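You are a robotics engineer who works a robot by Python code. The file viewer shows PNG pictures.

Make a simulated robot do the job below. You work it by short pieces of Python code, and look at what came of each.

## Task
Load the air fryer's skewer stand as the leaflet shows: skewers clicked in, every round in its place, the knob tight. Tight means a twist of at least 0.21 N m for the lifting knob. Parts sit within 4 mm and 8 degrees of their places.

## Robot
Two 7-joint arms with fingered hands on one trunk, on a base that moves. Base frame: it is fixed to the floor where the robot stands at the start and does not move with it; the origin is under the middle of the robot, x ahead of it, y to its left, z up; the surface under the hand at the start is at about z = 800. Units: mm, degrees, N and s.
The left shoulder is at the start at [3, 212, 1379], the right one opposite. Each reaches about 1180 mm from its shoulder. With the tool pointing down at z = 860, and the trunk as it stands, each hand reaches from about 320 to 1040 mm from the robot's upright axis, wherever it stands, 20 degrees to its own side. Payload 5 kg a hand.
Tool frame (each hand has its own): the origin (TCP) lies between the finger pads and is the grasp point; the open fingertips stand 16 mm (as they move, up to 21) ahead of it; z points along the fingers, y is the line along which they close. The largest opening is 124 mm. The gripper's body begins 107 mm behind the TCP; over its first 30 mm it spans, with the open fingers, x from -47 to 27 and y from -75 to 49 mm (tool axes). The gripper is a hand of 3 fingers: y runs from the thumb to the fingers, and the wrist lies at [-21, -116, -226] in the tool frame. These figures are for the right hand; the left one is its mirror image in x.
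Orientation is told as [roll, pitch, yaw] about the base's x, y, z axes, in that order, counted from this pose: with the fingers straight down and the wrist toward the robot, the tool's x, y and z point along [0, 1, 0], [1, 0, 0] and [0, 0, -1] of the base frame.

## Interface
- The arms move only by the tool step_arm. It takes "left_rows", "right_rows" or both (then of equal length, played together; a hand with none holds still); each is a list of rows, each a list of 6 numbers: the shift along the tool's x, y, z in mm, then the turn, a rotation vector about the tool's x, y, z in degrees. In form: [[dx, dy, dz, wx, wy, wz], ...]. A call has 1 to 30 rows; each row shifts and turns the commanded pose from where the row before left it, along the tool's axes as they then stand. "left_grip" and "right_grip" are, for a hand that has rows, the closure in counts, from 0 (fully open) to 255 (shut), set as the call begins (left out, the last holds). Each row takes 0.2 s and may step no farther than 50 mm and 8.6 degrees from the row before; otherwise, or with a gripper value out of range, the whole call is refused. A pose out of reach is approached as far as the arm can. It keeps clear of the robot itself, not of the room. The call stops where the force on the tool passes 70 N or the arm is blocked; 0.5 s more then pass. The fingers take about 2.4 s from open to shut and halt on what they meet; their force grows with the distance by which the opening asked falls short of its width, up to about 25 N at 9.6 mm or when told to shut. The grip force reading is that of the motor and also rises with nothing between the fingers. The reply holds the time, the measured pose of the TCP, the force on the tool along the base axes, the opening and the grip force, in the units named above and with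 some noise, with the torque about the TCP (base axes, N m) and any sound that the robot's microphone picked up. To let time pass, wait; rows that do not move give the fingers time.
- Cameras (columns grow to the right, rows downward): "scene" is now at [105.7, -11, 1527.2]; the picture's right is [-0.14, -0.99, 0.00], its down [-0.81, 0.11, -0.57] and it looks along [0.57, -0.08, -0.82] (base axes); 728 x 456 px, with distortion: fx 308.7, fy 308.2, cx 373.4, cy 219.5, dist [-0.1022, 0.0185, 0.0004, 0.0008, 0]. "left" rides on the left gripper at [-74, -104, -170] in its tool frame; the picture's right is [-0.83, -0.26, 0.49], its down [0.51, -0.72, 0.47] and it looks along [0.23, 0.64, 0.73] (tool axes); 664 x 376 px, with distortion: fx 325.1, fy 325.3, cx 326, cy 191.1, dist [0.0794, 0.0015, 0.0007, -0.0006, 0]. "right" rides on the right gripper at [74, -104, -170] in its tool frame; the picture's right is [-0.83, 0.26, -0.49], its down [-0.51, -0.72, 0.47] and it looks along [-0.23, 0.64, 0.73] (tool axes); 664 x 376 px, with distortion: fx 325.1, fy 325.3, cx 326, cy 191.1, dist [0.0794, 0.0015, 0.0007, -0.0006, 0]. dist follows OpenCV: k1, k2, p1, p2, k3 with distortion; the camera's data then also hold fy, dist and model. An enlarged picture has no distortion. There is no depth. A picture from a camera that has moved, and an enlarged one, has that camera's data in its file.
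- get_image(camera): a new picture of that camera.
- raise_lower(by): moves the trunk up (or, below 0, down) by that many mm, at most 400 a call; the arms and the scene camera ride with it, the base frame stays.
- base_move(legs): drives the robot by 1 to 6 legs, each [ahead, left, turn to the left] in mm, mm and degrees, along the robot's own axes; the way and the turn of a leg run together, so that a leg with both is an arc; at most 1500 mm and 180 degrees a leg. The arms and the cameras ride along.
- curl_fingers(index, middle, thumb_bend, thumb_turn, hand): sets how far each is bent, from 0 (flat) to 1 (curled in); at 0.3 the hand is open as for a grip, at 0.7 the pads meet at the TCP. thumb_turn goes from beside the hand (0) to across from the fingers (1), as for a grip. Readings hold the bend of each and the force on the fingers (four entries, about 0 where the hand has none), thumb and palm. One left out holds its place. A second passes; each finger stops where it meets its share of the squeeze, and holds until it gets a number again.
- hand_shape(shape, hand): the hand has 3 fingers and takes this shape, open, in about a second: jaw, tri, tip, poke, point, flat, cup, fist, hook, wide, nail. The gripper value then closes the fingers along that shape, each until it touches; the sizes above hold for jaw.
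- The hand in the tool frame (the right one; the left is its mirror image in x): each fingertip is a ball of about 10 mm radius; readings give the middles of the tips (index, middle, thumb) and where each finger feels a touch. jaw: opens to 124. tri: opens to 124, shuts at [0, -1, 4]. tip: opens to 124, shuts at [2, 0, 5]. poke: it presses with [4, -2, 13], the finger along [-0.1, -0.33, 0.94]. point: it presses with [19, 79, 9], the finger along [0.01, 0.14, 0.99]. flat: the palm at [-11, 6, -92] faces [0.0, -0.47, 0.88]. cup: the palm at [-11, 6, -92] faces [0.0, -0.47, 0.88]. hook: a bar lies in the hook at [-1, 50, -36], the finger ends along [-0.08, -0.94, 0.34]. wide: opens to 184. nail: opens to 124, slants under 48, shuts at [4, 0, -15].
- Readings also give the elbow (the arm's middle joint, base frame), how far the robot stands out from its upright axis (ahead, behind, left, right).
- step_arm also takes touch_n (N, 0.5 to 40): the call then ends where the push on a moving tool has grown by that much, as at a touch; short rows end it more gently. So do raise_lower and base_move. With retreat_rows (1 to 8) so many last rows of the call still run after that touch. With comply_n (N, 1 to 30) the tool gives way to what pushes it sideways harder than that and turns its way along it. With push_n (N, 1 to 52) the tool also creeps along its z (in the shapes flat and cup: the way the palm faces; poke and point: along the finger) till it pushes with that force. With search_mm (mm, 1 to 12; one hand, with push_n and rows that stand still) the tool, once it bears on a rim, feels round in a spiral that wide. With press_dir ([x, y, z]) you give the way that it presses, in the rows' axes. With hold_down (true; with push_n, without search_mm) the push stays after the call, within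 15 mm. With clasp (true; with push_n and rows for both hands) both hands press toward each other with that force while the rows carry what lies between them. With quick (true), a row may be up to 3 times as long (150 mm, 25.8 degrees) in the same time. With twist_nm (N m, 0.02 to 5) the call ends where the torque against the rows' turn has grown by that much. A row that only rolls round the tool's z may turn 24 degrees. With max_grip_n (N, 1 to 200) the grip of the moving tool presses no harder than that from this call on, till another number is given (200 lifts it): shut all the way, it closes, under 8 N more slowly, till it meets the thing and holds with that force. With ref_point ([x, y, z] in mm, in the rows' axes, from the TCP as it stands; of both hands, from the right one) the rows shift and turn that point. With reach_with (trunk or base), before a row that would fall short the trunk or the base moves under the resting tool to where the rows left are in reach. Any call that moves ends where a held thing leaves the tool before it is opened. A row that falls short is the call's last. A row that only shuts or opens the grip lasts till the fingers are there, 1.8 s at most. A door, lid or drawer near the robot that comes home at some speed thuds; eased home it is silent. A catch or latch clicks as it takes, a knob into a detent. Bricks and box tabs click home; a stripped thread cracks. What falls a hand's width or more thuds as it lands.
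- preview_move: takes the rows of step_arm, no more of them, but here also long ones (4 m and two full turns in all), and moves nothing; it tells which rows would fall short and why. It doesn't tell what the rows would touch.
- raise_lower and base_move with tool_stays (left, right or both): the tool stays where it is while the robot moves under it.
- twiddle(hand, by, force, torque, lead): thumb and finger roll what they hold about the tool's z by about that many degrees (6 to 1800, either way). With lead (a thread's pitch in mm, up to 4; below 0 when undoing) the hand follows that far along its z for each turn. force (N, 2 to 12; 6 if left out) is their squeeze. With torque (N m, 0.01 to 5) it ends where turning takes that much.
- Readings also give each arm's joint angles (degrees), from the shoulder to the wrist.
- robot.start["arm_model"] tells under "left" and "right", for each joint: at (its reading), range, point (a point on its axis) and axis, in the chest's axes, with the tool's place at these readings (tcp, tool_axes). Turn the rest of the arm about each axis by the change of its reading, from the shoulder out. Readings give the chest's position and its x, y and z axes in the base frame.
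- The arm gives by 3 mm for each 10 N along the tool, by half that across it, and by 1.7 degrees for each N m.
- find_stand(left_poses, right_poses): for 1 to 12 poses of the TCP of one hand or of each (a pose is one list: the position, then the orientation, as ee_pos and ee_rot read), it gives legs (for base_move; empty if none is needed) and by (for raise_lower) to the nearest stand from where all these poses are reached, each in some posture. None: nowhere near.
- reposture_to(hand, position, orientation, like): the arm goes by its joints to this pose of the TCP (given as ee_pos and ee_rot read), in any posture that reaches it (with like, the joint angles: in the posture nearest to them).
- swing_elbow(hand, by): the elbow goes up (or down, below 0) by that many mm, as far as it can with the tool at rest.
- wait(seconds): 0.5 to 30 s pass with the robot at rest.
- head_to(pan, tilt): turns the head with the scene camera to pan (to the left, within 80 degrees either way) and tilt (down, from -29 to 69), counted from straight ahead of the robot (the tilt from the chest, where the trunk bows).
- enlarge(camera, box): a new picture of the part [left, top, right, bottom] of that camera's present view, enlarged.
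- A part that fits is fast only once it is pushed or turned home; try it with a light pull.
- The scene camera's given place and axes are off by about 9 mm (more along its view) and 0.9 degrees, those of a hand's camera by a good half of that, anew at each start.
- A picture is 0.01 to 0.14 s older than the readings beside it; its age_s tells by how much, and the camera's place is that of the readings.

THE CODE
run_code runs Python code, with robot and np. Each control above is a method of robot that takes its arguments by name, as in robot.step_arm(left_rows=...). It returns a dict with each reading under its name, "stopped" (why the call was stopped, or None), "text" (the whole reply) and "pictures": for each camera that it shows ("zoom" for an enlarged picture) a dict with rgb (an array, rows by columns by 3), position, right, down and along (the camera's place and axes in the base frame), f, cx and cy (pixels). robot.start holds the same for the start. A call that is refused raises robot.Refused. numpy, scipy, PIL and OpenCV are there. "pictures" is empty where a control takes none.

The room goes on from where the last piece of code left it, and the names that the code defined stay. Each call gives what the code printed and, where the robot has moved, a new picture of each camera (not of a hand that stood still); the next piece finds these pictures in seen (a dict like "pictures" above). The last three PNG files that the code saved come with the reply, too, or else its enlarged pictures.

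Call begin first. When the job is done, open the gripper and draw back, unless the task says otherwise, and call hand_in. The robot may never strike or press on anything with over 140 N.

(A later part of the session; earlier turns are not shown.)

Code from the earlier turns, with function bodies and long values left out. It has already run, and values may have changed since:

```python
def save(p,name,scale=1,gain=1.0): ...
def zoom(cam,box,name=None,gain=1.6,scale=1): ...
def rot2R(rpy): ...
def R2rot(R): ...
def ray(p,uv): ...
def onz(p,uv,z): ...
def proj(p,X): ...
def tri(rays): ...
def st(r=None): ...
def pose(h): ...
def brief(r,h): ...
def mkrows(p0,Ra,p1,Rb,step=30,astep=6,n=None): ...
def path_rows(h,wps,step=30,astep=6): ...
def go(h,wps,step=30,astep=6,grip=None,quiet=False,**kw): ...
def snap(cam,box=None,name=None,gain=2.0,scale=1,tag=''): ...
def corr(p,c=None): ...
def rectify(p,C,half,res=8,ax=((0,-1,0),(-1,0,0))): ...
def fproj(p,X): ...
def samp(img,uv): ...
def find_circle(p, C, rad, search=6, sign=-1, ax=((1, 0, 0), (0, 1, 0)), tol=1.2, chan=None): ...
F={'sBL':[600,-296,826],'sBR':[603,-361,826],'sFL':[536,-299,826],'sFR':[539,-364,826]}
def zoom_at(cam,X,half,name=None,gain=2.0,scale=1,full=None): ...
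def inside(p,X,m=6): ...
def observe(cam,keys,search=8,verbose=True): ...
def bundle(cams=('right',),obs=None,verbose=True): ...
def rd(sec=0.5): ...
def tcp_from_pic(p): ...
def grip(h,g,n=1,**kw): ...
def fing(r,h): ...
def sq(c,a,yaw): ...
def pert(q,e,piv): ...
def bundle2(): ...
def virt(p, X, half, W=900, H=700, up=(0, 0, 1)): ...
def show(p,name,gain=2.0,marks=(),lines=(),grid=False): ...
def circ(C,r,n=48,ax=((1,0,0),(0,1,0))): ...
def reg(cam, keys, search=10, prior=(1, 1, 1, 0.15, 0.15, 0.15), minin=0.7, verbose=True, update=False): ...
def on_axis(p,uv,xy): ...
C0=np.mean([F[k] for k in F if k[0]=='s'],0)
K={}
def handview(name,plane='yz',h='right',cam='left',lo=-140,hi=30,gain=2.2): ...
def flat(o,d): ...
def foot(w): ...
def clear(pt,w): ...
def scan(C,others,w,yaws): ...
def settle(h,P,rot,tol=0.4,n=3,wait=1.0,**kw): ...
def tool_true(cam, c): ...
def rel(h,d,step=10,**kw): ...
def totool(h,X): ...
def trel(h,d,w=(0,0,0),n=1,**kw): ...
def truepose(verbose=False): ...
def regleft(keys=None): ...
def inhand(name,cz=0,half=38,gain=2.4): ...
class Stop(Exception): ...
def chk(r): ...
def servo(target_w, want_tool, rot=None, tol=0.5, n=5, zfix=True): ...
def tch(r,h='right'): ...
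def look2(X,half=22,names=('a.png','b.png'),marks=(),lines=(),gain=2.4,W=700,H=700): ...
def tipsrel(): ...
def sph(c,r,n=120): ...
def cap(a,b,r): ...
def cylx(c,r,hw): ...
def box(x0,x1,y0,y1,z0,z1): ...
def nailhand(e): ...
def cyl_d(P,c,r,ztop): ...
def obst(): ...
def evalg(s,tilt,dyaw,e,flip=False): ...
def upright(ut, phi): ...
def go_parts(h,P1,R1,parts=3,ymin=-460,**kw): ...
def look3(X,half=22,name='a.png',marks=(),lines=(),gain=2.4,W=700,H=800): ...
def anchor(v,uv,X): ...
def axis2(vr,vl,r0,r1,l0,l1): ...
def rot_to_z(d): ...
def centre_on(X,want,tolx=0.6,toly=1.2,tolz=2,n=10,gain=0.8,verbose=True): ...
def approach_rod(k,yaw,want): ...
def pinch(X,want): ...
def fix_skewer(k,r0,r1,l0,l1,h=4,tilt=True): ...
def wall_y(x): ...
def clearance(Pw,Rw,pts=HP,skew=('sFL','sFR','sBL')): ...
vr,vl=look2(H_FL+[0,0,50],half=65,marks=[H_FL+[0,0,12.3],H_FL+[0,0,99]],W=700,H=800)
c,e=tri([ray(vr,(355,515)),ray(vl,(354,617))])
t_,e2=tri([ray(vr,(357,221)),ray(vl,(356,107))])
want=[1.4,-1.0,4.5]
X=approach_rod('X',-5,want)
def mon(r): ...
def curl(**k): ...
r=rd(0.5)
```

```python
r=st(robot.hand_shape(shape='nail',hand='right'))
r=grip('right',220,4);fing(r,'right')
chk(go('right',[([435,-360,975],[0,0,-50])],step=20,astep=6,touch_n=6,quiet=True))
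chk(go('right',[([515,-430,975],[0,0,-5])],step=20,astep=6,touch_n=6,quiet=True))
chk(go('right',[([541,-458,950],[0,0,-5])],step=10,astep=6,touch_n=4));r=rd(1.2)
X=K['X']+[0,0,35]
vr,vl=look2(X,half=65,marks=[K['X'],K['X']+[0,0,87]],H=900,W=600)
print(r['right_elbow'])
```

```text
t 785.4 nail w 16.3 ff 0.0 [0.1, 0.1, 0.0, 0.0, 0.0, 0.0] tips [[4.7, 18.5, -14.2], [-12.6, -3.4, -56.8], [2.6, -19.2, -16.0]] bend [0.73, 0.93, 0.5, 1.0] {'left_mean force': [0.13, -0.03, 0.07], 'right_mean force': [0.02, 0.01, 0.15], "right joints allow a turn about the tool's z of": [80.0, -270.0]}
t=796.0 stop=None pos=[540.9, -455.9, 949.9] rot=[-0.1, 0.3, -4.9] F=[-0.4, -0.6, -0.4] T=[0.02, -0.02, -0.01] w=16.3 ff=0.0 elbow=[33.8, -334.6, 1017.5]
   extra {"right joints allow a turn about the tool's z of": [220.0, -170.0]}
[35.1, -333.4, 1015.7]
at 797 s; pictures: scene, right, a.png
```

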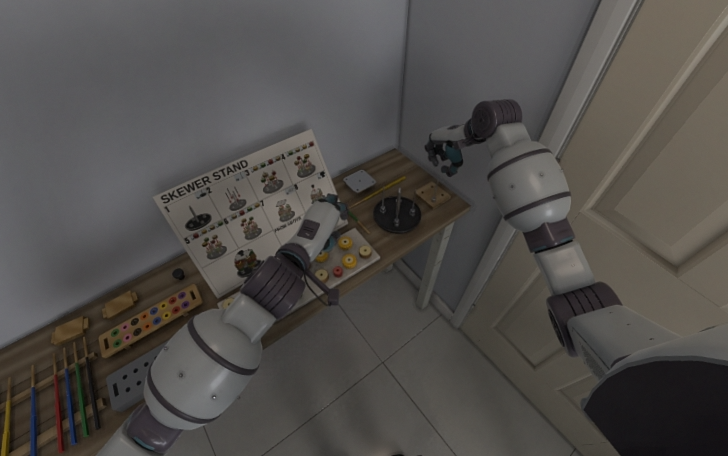

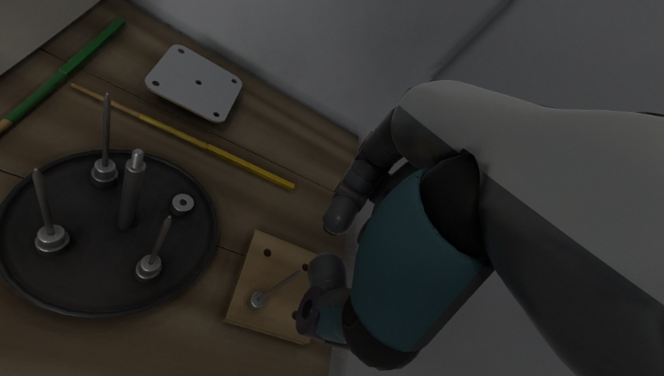

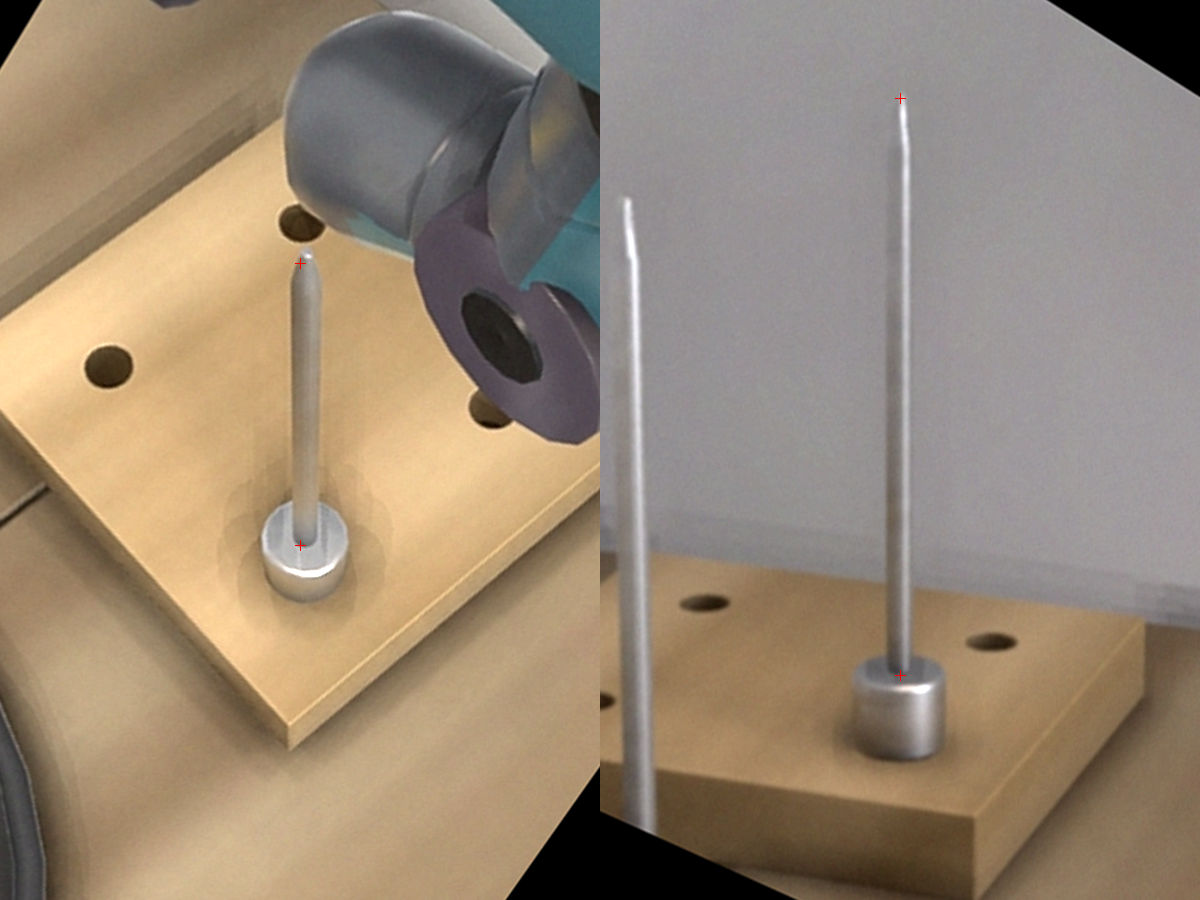

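```python
c,d,e=axis2(vr,vl,(305,539),(306,290),(299,671),(298.5,150));print(c,d,e)
X=c+d*66;print(X)
want=np.array([3.3,0,-14])
P,R=truepose();p0=pose('right')[0];tg=X-R@want
chk(go('right',[(p0+tg+[0,0,55]-P,None),(p0+tg-P,None)],step=5,touch_n=2,quiet=True));rd(1)
e=centre_on(X,want,tolx=0.6,toly=1.5)
r=grip('right',236,3);fing(r,'right')
vr,vl=look2(X,half=30,marks=[X],H=800,W=800)
```

```text
[ 542.06 -457.12  828.13] [0. 0. 1.] [0.180688310243174, 0.18068831024326257]
[ 542.11 -457.11  894.13]
   off [ 0.54  0.06 -0.09]
  t 802.8 nail w 8.9 ff 0.1 [0.0, 0.1, 0.0, 0.0, 0.0, 0.1] tips [[5.9, 14.6, -14.1], [-13.2, -3.9, -56.7], [3.5, -15.6, -15.8]] bend [0.74, 0.93, 0.5, 1.0] {'left_mean force': [0.12, -0.11, 0.28], 'right_mean force': [0.22, 0.16, 0.34], "right joints allow a turn about the tool's z of": [210.0, -160.0]}
at 803 s; pictures: scene, right, a.png
```

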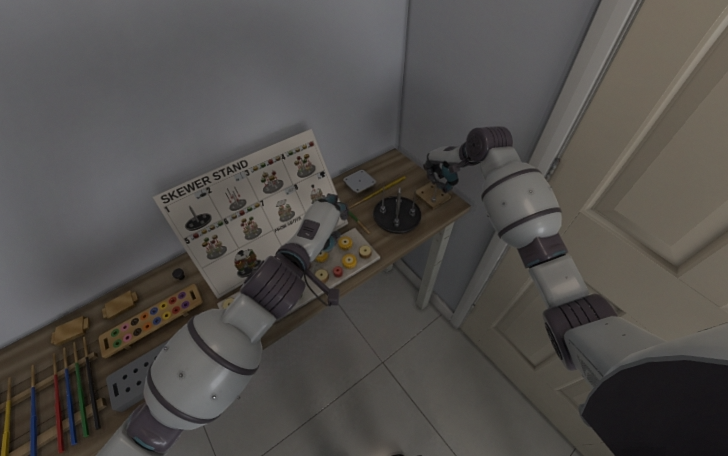

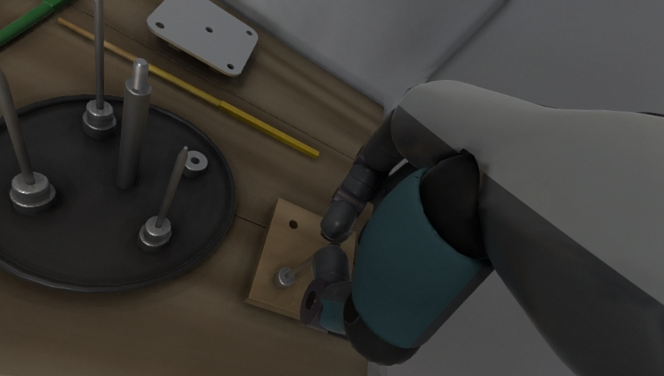

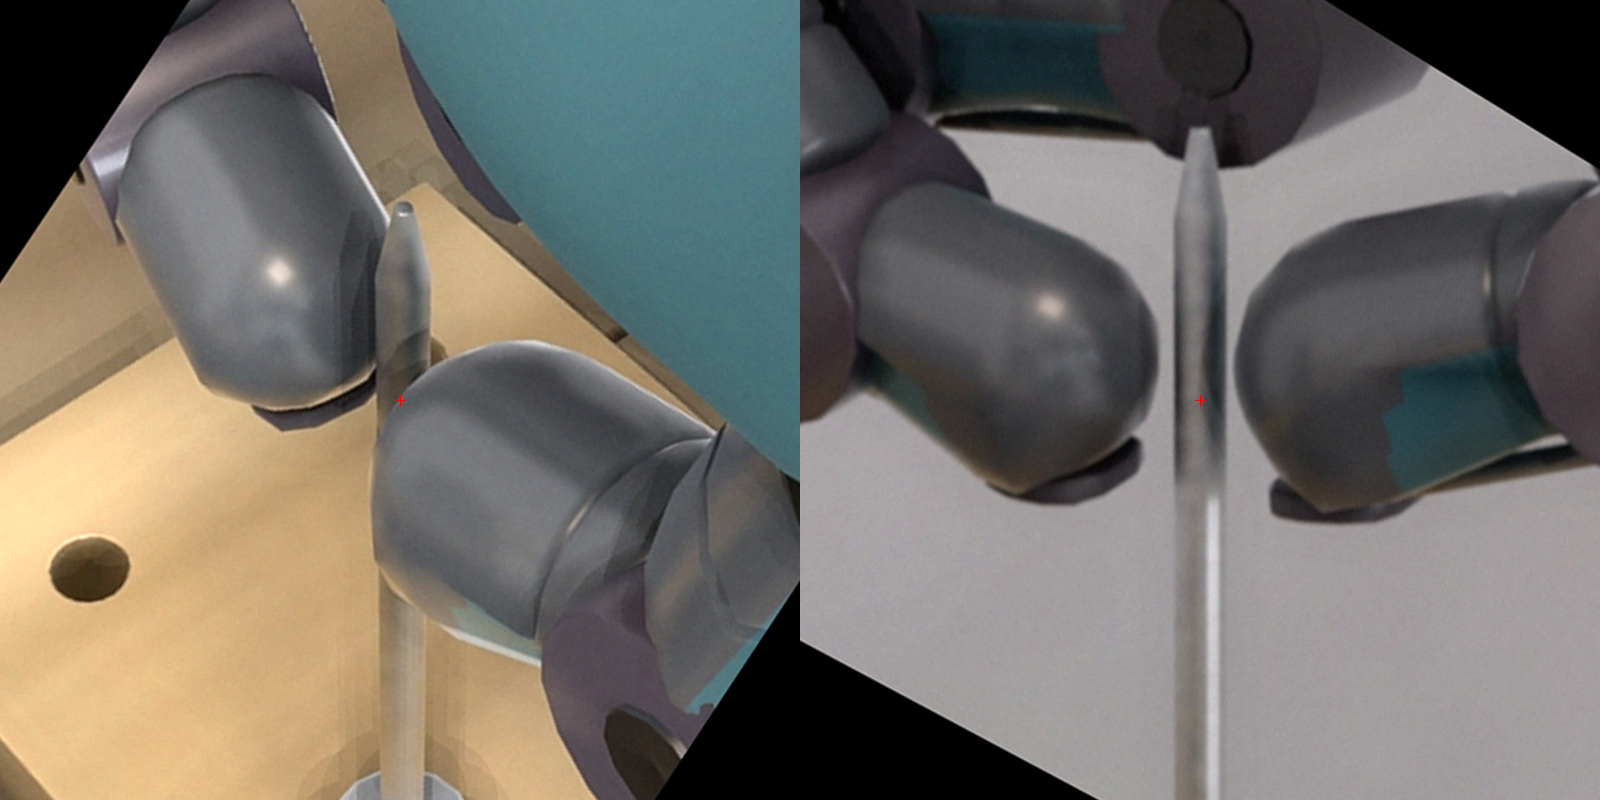

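```python
want=np.array([4.5,-0.3,-14])
e=centre_on(X,want,tolx=0.5,toly=1.5)
r=grip('right',255,5,max_grip_n=5);mon(r)
for i in range(4):
    r=rd(0.5);mon(r)
vr,vl=look2(X,half=30,marks=[X],H=800,W=800)
```

```text
off [-0.76  0.34 -0.07]
   off [ 0.57  0.95 -1.07]
   off [ 0.11  0.41 -0.31]
  t 807.4 None mf 4.8 ff 3.1 3.0 tips [5.4, 9.6, -14.3] [3.0, -10.2, -16.7] touch [[4.2, 2.0, -14.8], None, [3.8, -1.7, -17.4]]
  t 807.9 None mf 5.1 ff 3.1 3.1 tips [5.4, 9.6, -14.3] [3.0, -10.2, -16.7] touch [[4.4, 2.1, -14.4], None, [3.8, -2.0, -16.7]]
  t 808.4 None mf 5.2 ff 3.2 3.1 tips [5.4, 9.6, -14.3] [3.0, -10.2, -16.7] touch [[4.0, 1.9, -15.4], None, [3.2, -2.2, -16.1]]
  t 808.9 None mf 4.8 ff 3.0 3.1 tips [6.3, 8.7, -14.5] [3.0, -10.2, -16.7] touch [[3.6, 2.1, -14.9], None, [3.4, -2.2, -17.0]]
  t 809.5 None mf 5.1 ff 3.1 3.1 tips [5.6, 9.2, -14.9] [3.0, -10.2, -16.7] touch [[4.1, 1.8, -14.9], None, [3.9, -2.2, -16.4]]
at 809 s; pictures: scene, right, a.png
```

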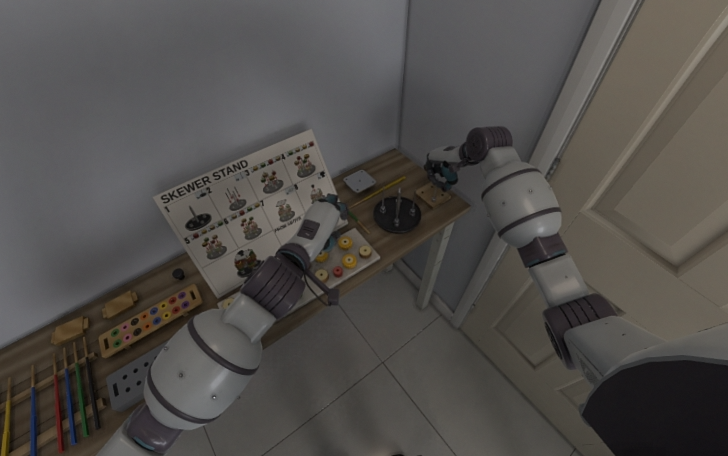

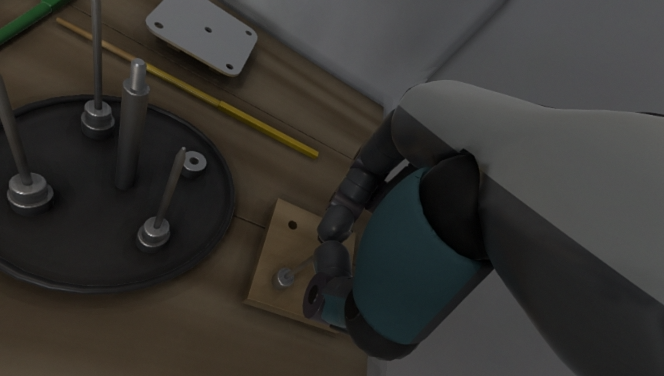

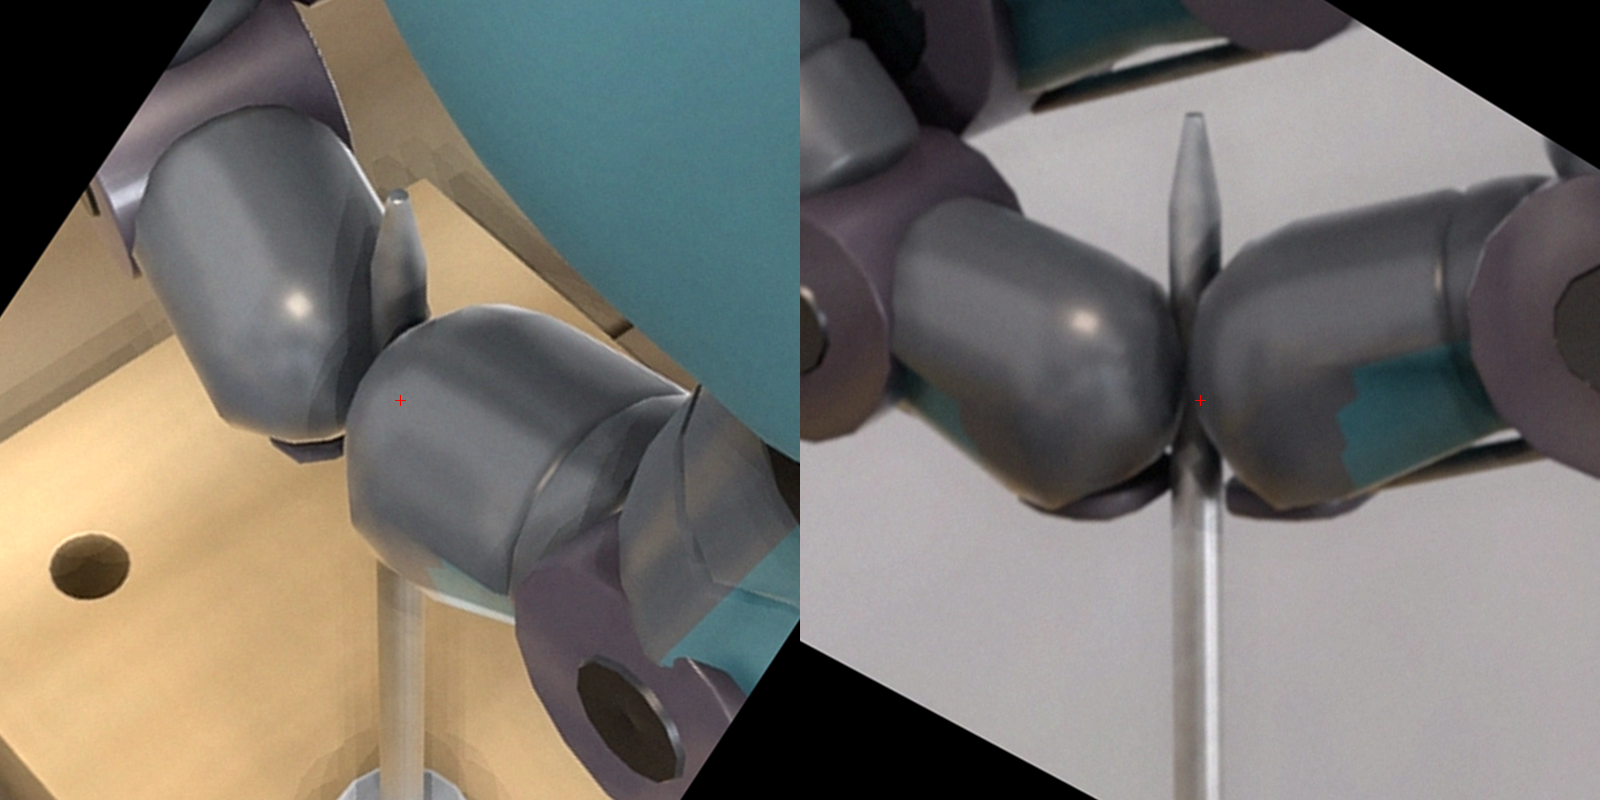

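```python
def held(n=4,sec=0.5,verbose=True):
    T=[];ff=[]
    for i in range(n):
        r=rd(sec);t=r.get('right_touch');ff.append([r['right_finger forces'][0],r['right_finger forces'][4]])
        if t and t[0] and t[2]: T.append([t[0],t[2]])
    T=np.mean(T,0) if T else None
    if verbose: print('  t',r['t'],'touch',None if T is None else T.ravel(),'ff',np.mean(ff,0),'tips',r['right_fingertips'][0],r['right_fingertips'][2])
    return T
r=chk(rel('right',[0,0,5],step=2.5,quiet=True))
for i in range(4): held()
vr,vl=look2(c+[0,0,35],half=62,marks=[c],H=900,W=600)
```

```text
t 812.2 touch [  3.95   1.67 -14.88   3.52  -2.2  -16.82] ff [3.27 3.27] tips [5.4, 8.7, -13.6] [3.0, -10.2, -16.7]
  t 814.2 touch [  4.12   1.85 -14.88   3.7   -1.65 -16.97] ff [3.52 3.38] tips [5.4, 8.7, -13.6] [3.0, -10.2, -16.7]
  t 816.3 touch [  3.75   1.98 -14.98   3.83  -1.95 -17.12] ff [3.48 3.4 ] tips [5.4, 8.7, -13.6] [3.0, -10.2, -16.7]
  t 818.3 touch [  4.03   1.67 -14.77   4.42  -2.1  -17.05] ff [3.55 3.38] tips [5.4, 8.7, -13.6] [3.0, -10.2, -16.7]
at 818 s; pictures: scene, right, a.png
```

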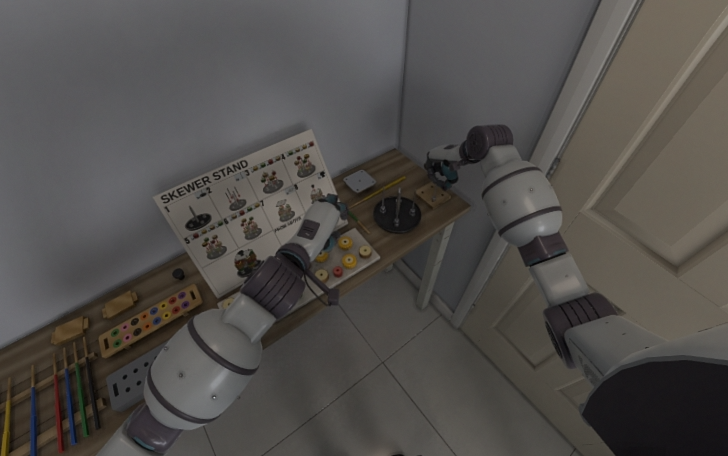

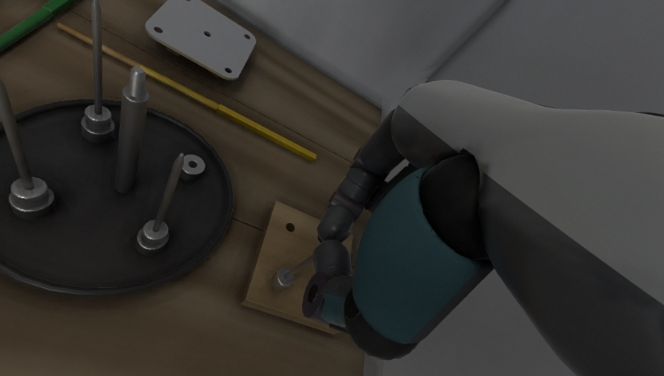

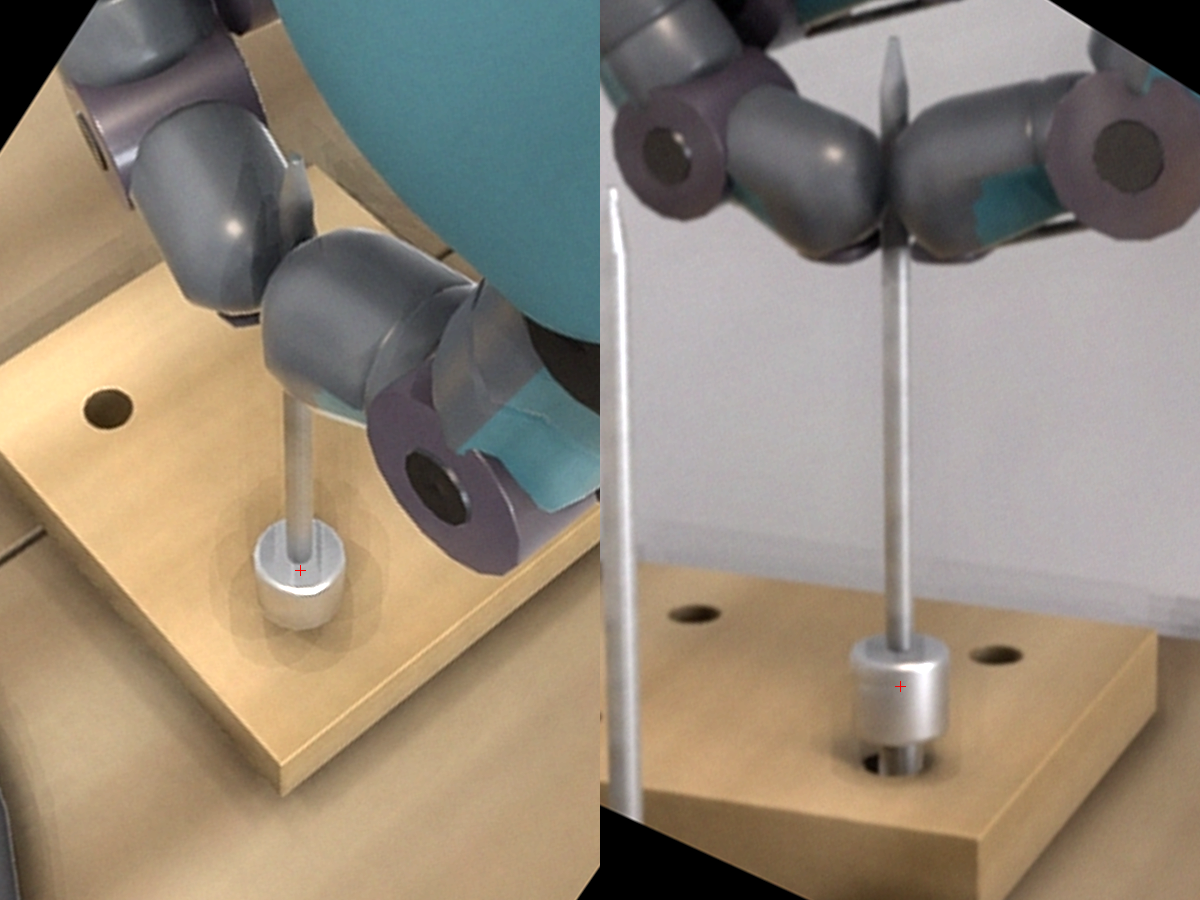

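```python
c2,d2,e2=axis2(vr,vl,(299.5,554),(297,410),(300,649),(295,90));pe=c2-22*d2;print(pe,d2,e2)
P,R=pose('right')
off=P-pe
Pf=F['sBR']+[0,0,-10]+off
print('seated',Pf,clearance(Pf,R))
wps=[np.array([pe[0],pe[1],830]),np.array([604,-425,830]),F['sBR']+[0,0,5.5]]
for a,b in zip(wps[:-1],wps[1:]):
    print(min(min(clearance(a+(b-a)*f+off,R).values()) for f in np.linspace(0,1,12)))
```

```text
[ 541.82 -457.05  811.78] [0.01 0.   1.  ] [0.014762460805022972, 0.014762460805336957]
seated [ 602.54 -366.09  887.24] {'wall': 123.0, 'post': 11.2, 'sFL': 48.0, 'sFR': 12.1, 'sBL': 53.3, 'table': 88.1, 'block': 262.5}
29.2
11.2
at 818 s; pictures: none, as the robot has not moved
```

```python
chk(go('right',[(wps[0]+off,None)],step=4,quiet=True))
T=held(1)
chk(go('right',[(wps[1]+off,None),(wps[2]+off,None)],step=6,quiet=True))
T=held(3)
vr,vl=look2(F['sBR']+[0,0,30],half=45,marks=[F['sBR']],H=900,W=700)
```

```text
t 820.2 touch [  3.9   2.4 -14.9   4.5  -1.7 -16.4] ff [3.5 3.3] tips [5.4, 8.7, -13.6] [3.0, -10.2, -16.7]
  t 826.6 touch [  4.4    2.17 -15.07   4.6   -1.97 -16.43] ff [3.4 3.4] tips [5.4, 8.7, -13.6] [3.0, -10.2, -16.7]
at 827 s; pictures: scene, right, a.png
```

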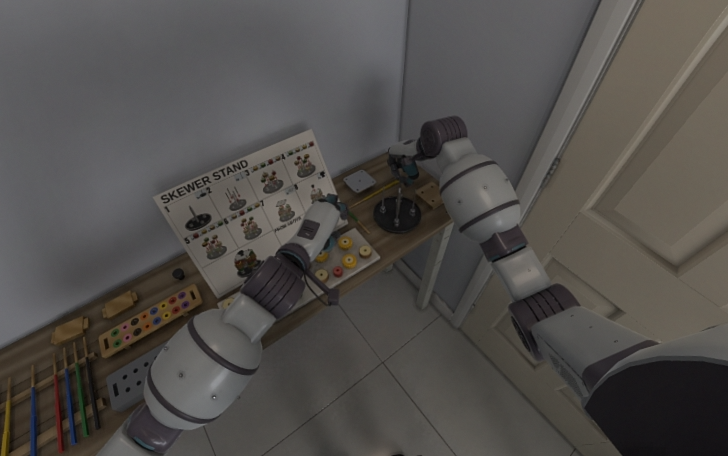

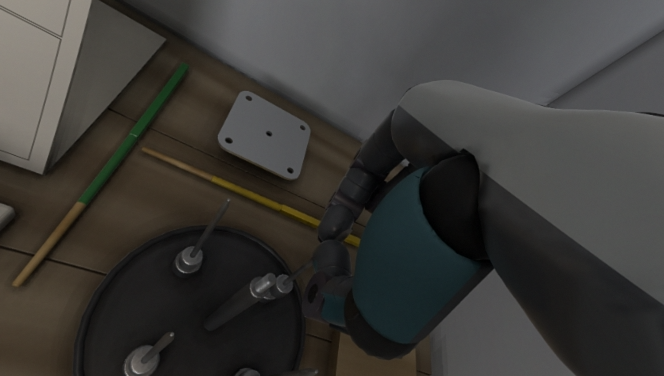

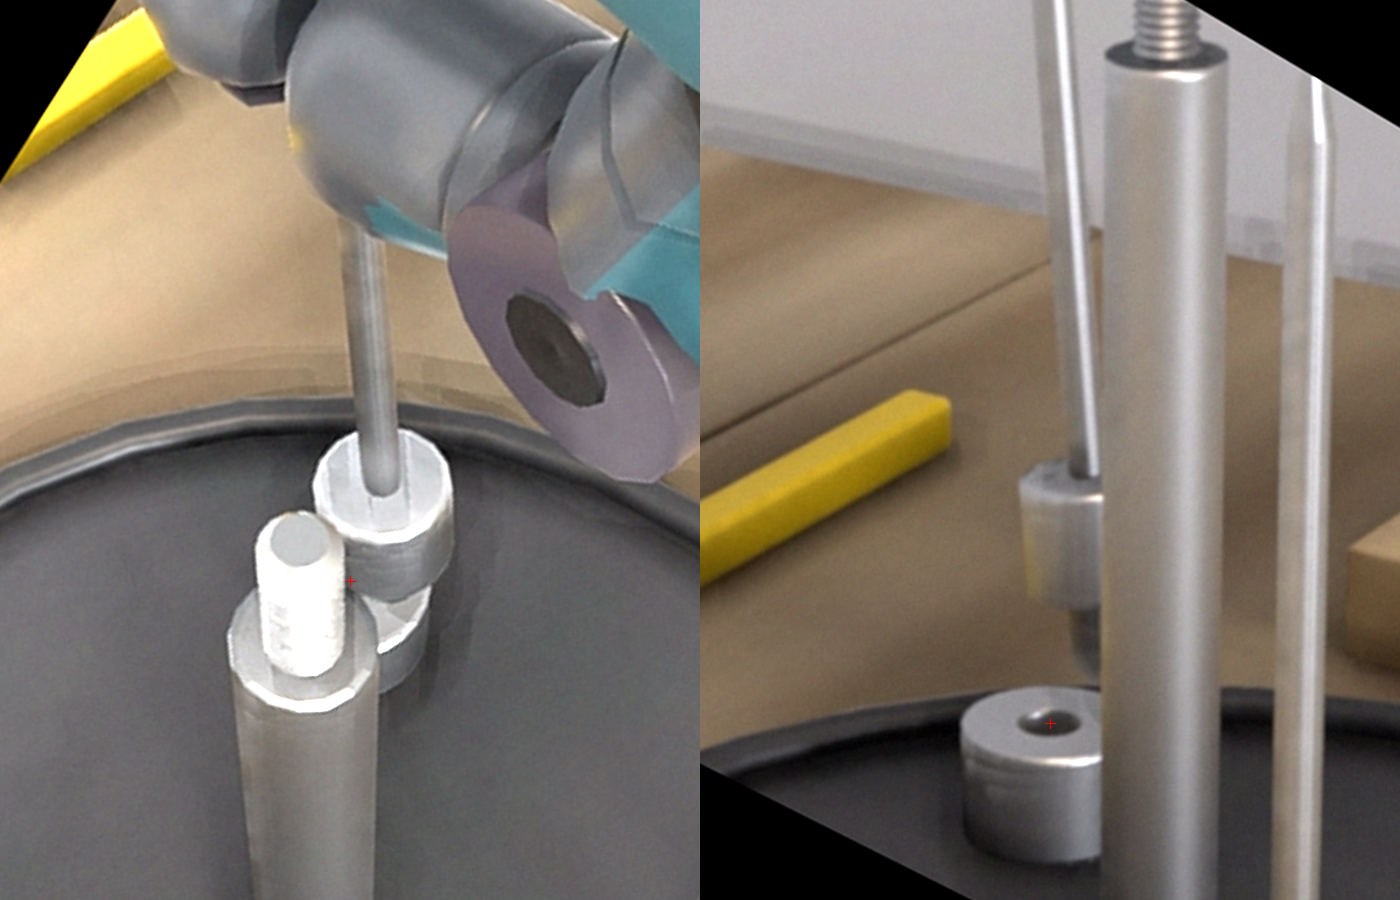

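```python
c2,d2,e2=axis2(vr,vl,(382,485),(362,250),(386,478),(351,10));pe=c2-22*d2;print(pe-F['sBR'],d2,e2)
P,R=pose('right');Dm=rot_to_z(d2);P1=F['sBR']+[0,0,-10]+Dm@(P-pe);print(clearance(P1,Dm@R))
fix_skewer('sBR',(382,485),(362,250),(386,478),(351,10),h=3.5)
vr,vl=look2(F['sBR']+[0,0,25],half=40,marks=[F['sBR']],H=900,W=700)
```

```text
[-5.9  -0.86  5.69] [0.09 0.   1.  ] [0.1314772151988353, 0.1314772151988803]
{'wall': 123.7, 'post': 10.7, 'sFL': 43.4, 'sFR': 6.7, 'sBL': 53.4, 'table': 88.0}
peg end [-5.9  -0.86  5.69] dir [0.09 0.   1.  ] tilt 5.012127459224249 [0.1314772151988353, 0.1314772151988803]
  t 829.5 None ff [3.4, 0.0, 0.1, 0.0, 3.4, 0.0] tips [[5.4, 8.7, -13.6], [-12.8, -3.3, -68.6], [3.0, -10.2, -16.7]] touch [[3.3, 1.5, -15.0], None, [4.2, -2.2, -15.9]] F [-0.07, 0.23, -0.39]
at 830 s; pictures: scene, right, a.png
```

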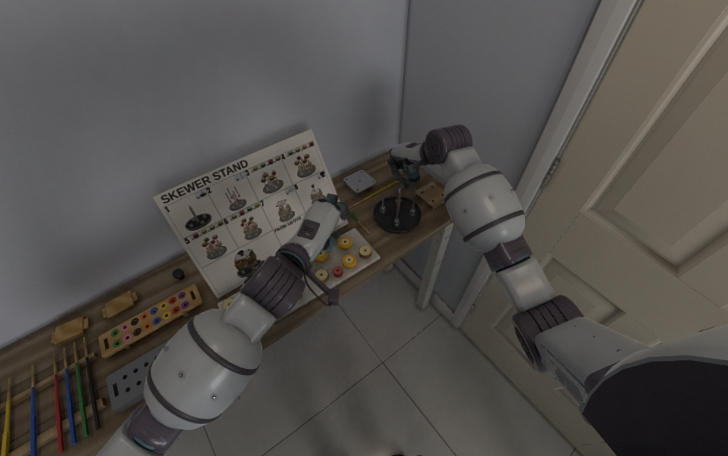

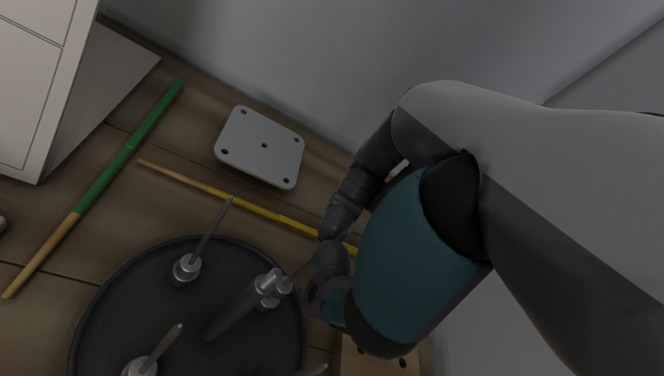

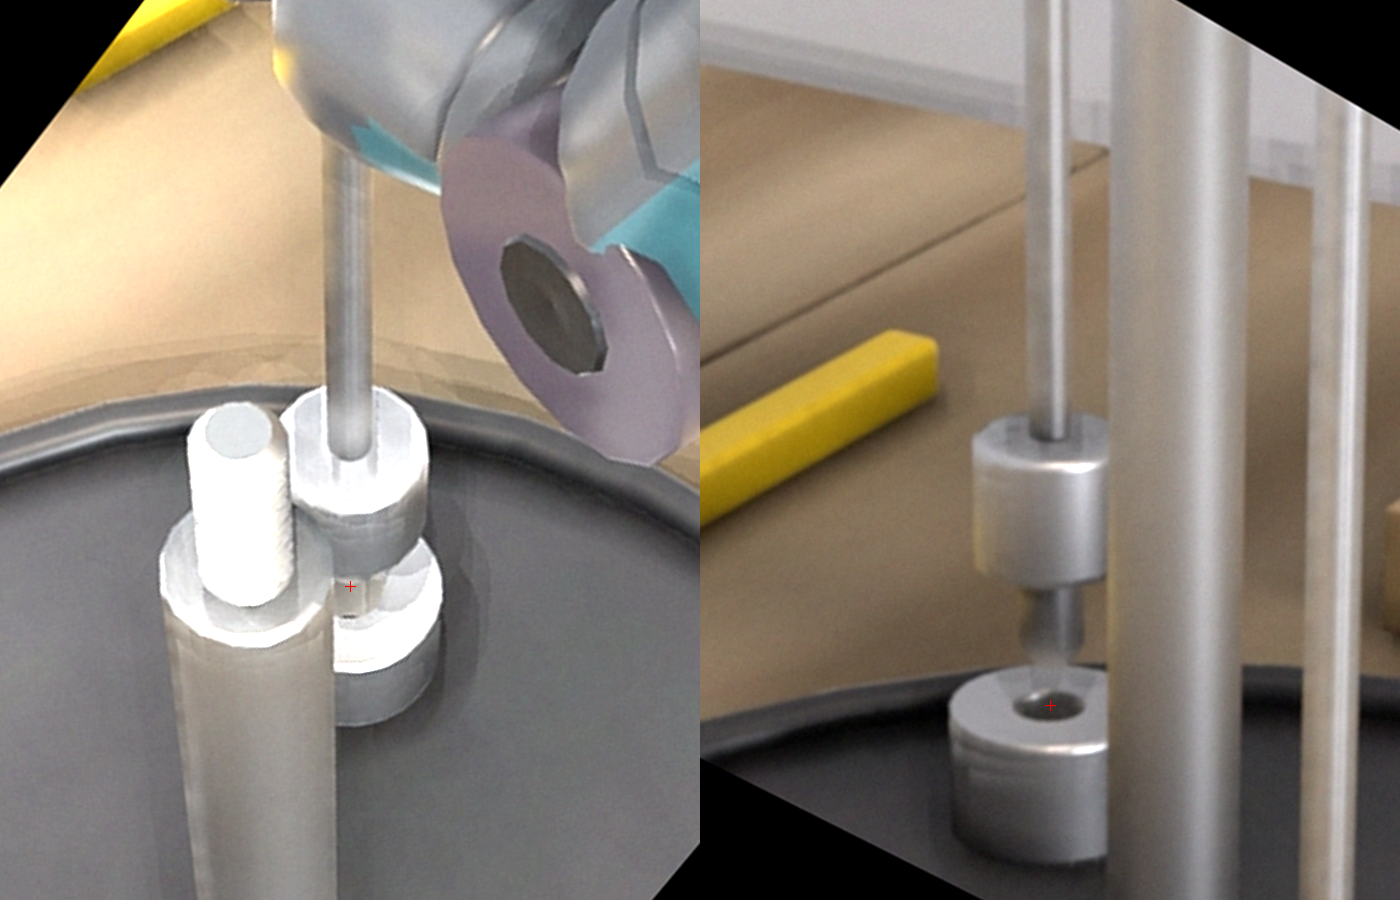

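```python
c2,d2,e2=axis2(vr,vl,(351,450),(347,170),(348,433),(347,10));pe=c2-22*d2;print(pe-F['sBR'],d2,e2)
dxy=(F['sBR']-pe)*[1,1,0]
if np.linalg.norm(dxy)<1.2:
    P,R=pose('right')
    r=go('right',[(P+dxy*0.7+[0,0,-2],None),(P+dxy*0.7+[0,0,-16],None)],step=1,touch_n=3.5)
    r=rd(0.8);tch(r)
    vr,vl=look2(F['sBR']+[0,0,25],half=40,marks=[F['sBR'],F['sBR']+[0,0,12]],H=900,W=700)
```

```text
[-0.52  0.4   4.92] [-0.01  0.01  1.  ] [0.34520535205413155, 0.34520535205393843]
t=833.1 stop=None pos=[604.9, -367.4, 886.0] rot=[0.6, -4.7, -5.1] F=[-0.3, 0.3, 0.0] T=[0.0, -0.04, -0.01] w=0.1 ff=5.3 elbow=[53.5, -279.1, 982.6]
   extra {'right_touch': [[4.4, 2.3, -15.5], None, [3.9, -1.5, -15.4]], "right joints allow a turn about the tool's z of": [210.0, -170.0]}
  t 833.9 None ff [3.6, 0.1, 0.0, 0.0, 3.6, 0.0] tips [[5.6, 9.6, -15.1], [-12.8, -3.3, -68.6], [3.0, -10.2, -16.7]] touch [[3.9, 2.3, -14.7], None, [4.1, -2.0, -15.9]] F [-0.16, 0.09, 1.35]
at 834 s; pictures: scene, right, a.png
```

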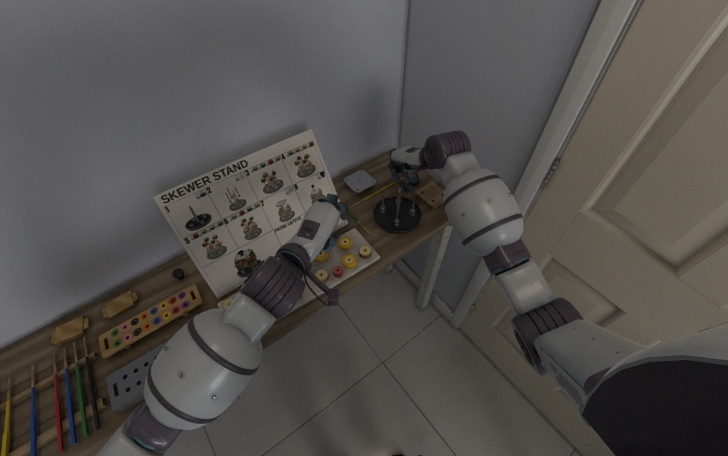

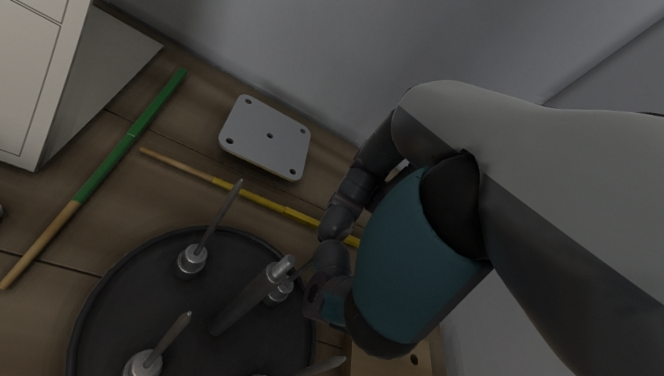

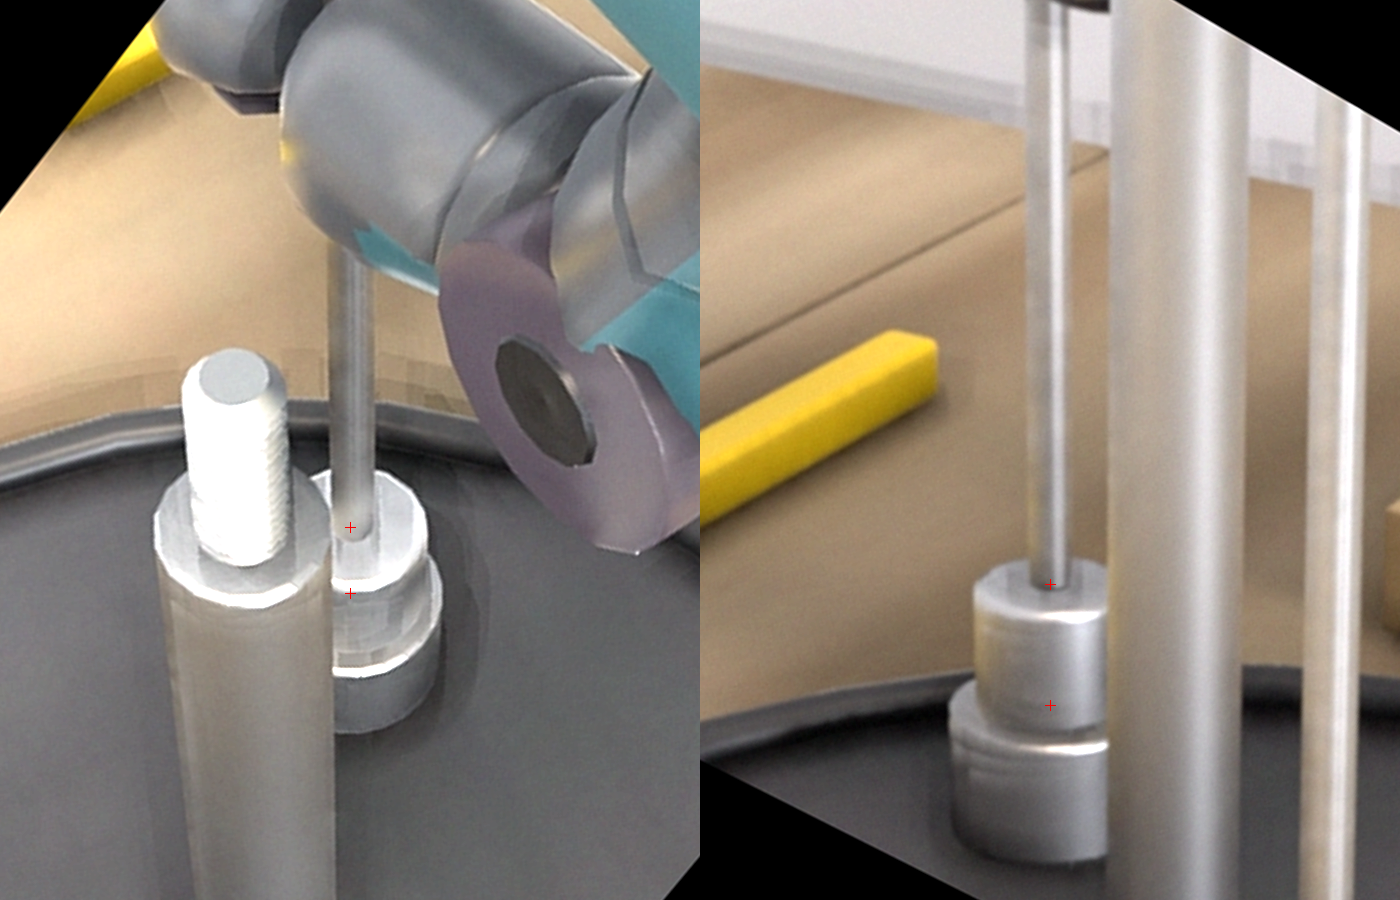

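```python
r=rel('right',[0,0,-5],step=1,touch_n=3.5)
print(r['text'][-400:])
r=rd(0.8);tch(r)
```

```text
t=835.6 stop=stopped in row 5 (right hand): the force on the tool changed by as much as was asked; the commanded pose now lies on the row's line, as far along as the tool got pos=[603.1, -364.9, 883.3] rot=[0.6, -4.7, -5.1] F=[-1.8, -0.6, 1.5] T=[-0.05, -0.02, 0.0] w=0.9 ff=5.2 elbow=[54.2, -276.6, 982.4]
   extra {'right_touch': [[4.1, 2.5, -14.8], None, [3.7, -2.3, -15.8]], "right joints allow a turn about the tool's z of": [210.0, -170.0], 'heard': 'snap', 'stopped in row 5 (right hand)': "the force on the tool changed by as much as was asked; the commanded pose now lies on the row's line, as far along as the tool got"}
ding: [3.3, 153.4, -25.1]
stands out: [823.0, 260.0, 532.0, 446.0]
chest position: [-14.7, 157.2, 1379.8]
chest axes: [[0.8994, -0.4188, -0.1252], [0.4221, 0.9065, 0.0], [0.1135, -0.0528, 0.9921]]
head pan, tilt: [-10.0, 50.1]
heard: snap
stopped in row 5 (right hand): the force on the tool changed by as much as was asked; the commanded pose now lies on the row's line, as far along as the tool got
  t 836.4 None ff [3.1, 0.1, 0.0, 0.0, 4.9, 0.0] tips [[5.6, 9.6, -15.1], [-12.8, -3.3, -68.6], [3.0, -10.2, -16.7]] touch [[4.0, 2.3, -15.0], None, [3.6, -2.7, -15.5]] F [-2.03, 1.1, 1.26]
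at 836 s; pictures: scene
```

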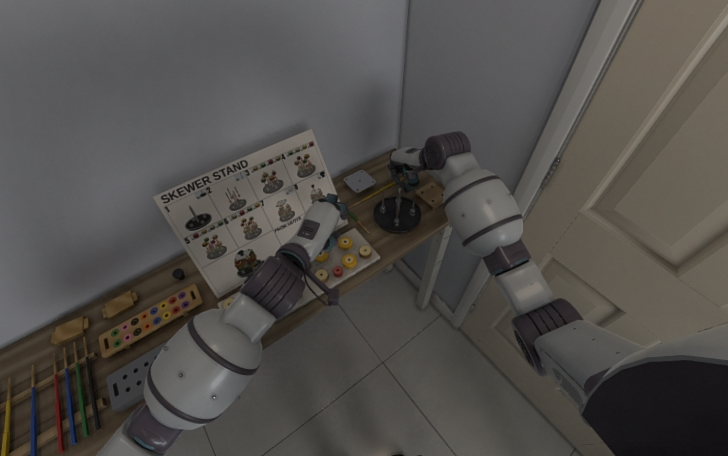

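```python
r=grip('right',232,4);tch(r)
chk(rel('right',[0,0,60],step=5,touch_n=3,quiet=True))
chk(go('right',[([590,-380,990],[0,0,-5])],step=15,touch_n=5,quiet=True,max_grip_n=200));rd(1.2)
tips=[F[k]+[0,0,99] for k in ('sFL','sFR','sBL','sBR')]
vr,vl=look2(np.array([C0[0],C0[1],870]),half=80,marks=tips,H=900,W=800)
```

```text
t 838.2 None ff [0.0, 0.0, 0.1, 0.0, 0.0, 0.0] tips [[6.0, 15.1, -14.7], [-12.9, -4.7, -56.8], [2.9, -17.0, -16.4]] touch None F [-0.4, 0.26, 0.48]
at 845 s; pictures: scene, right, a.png
```

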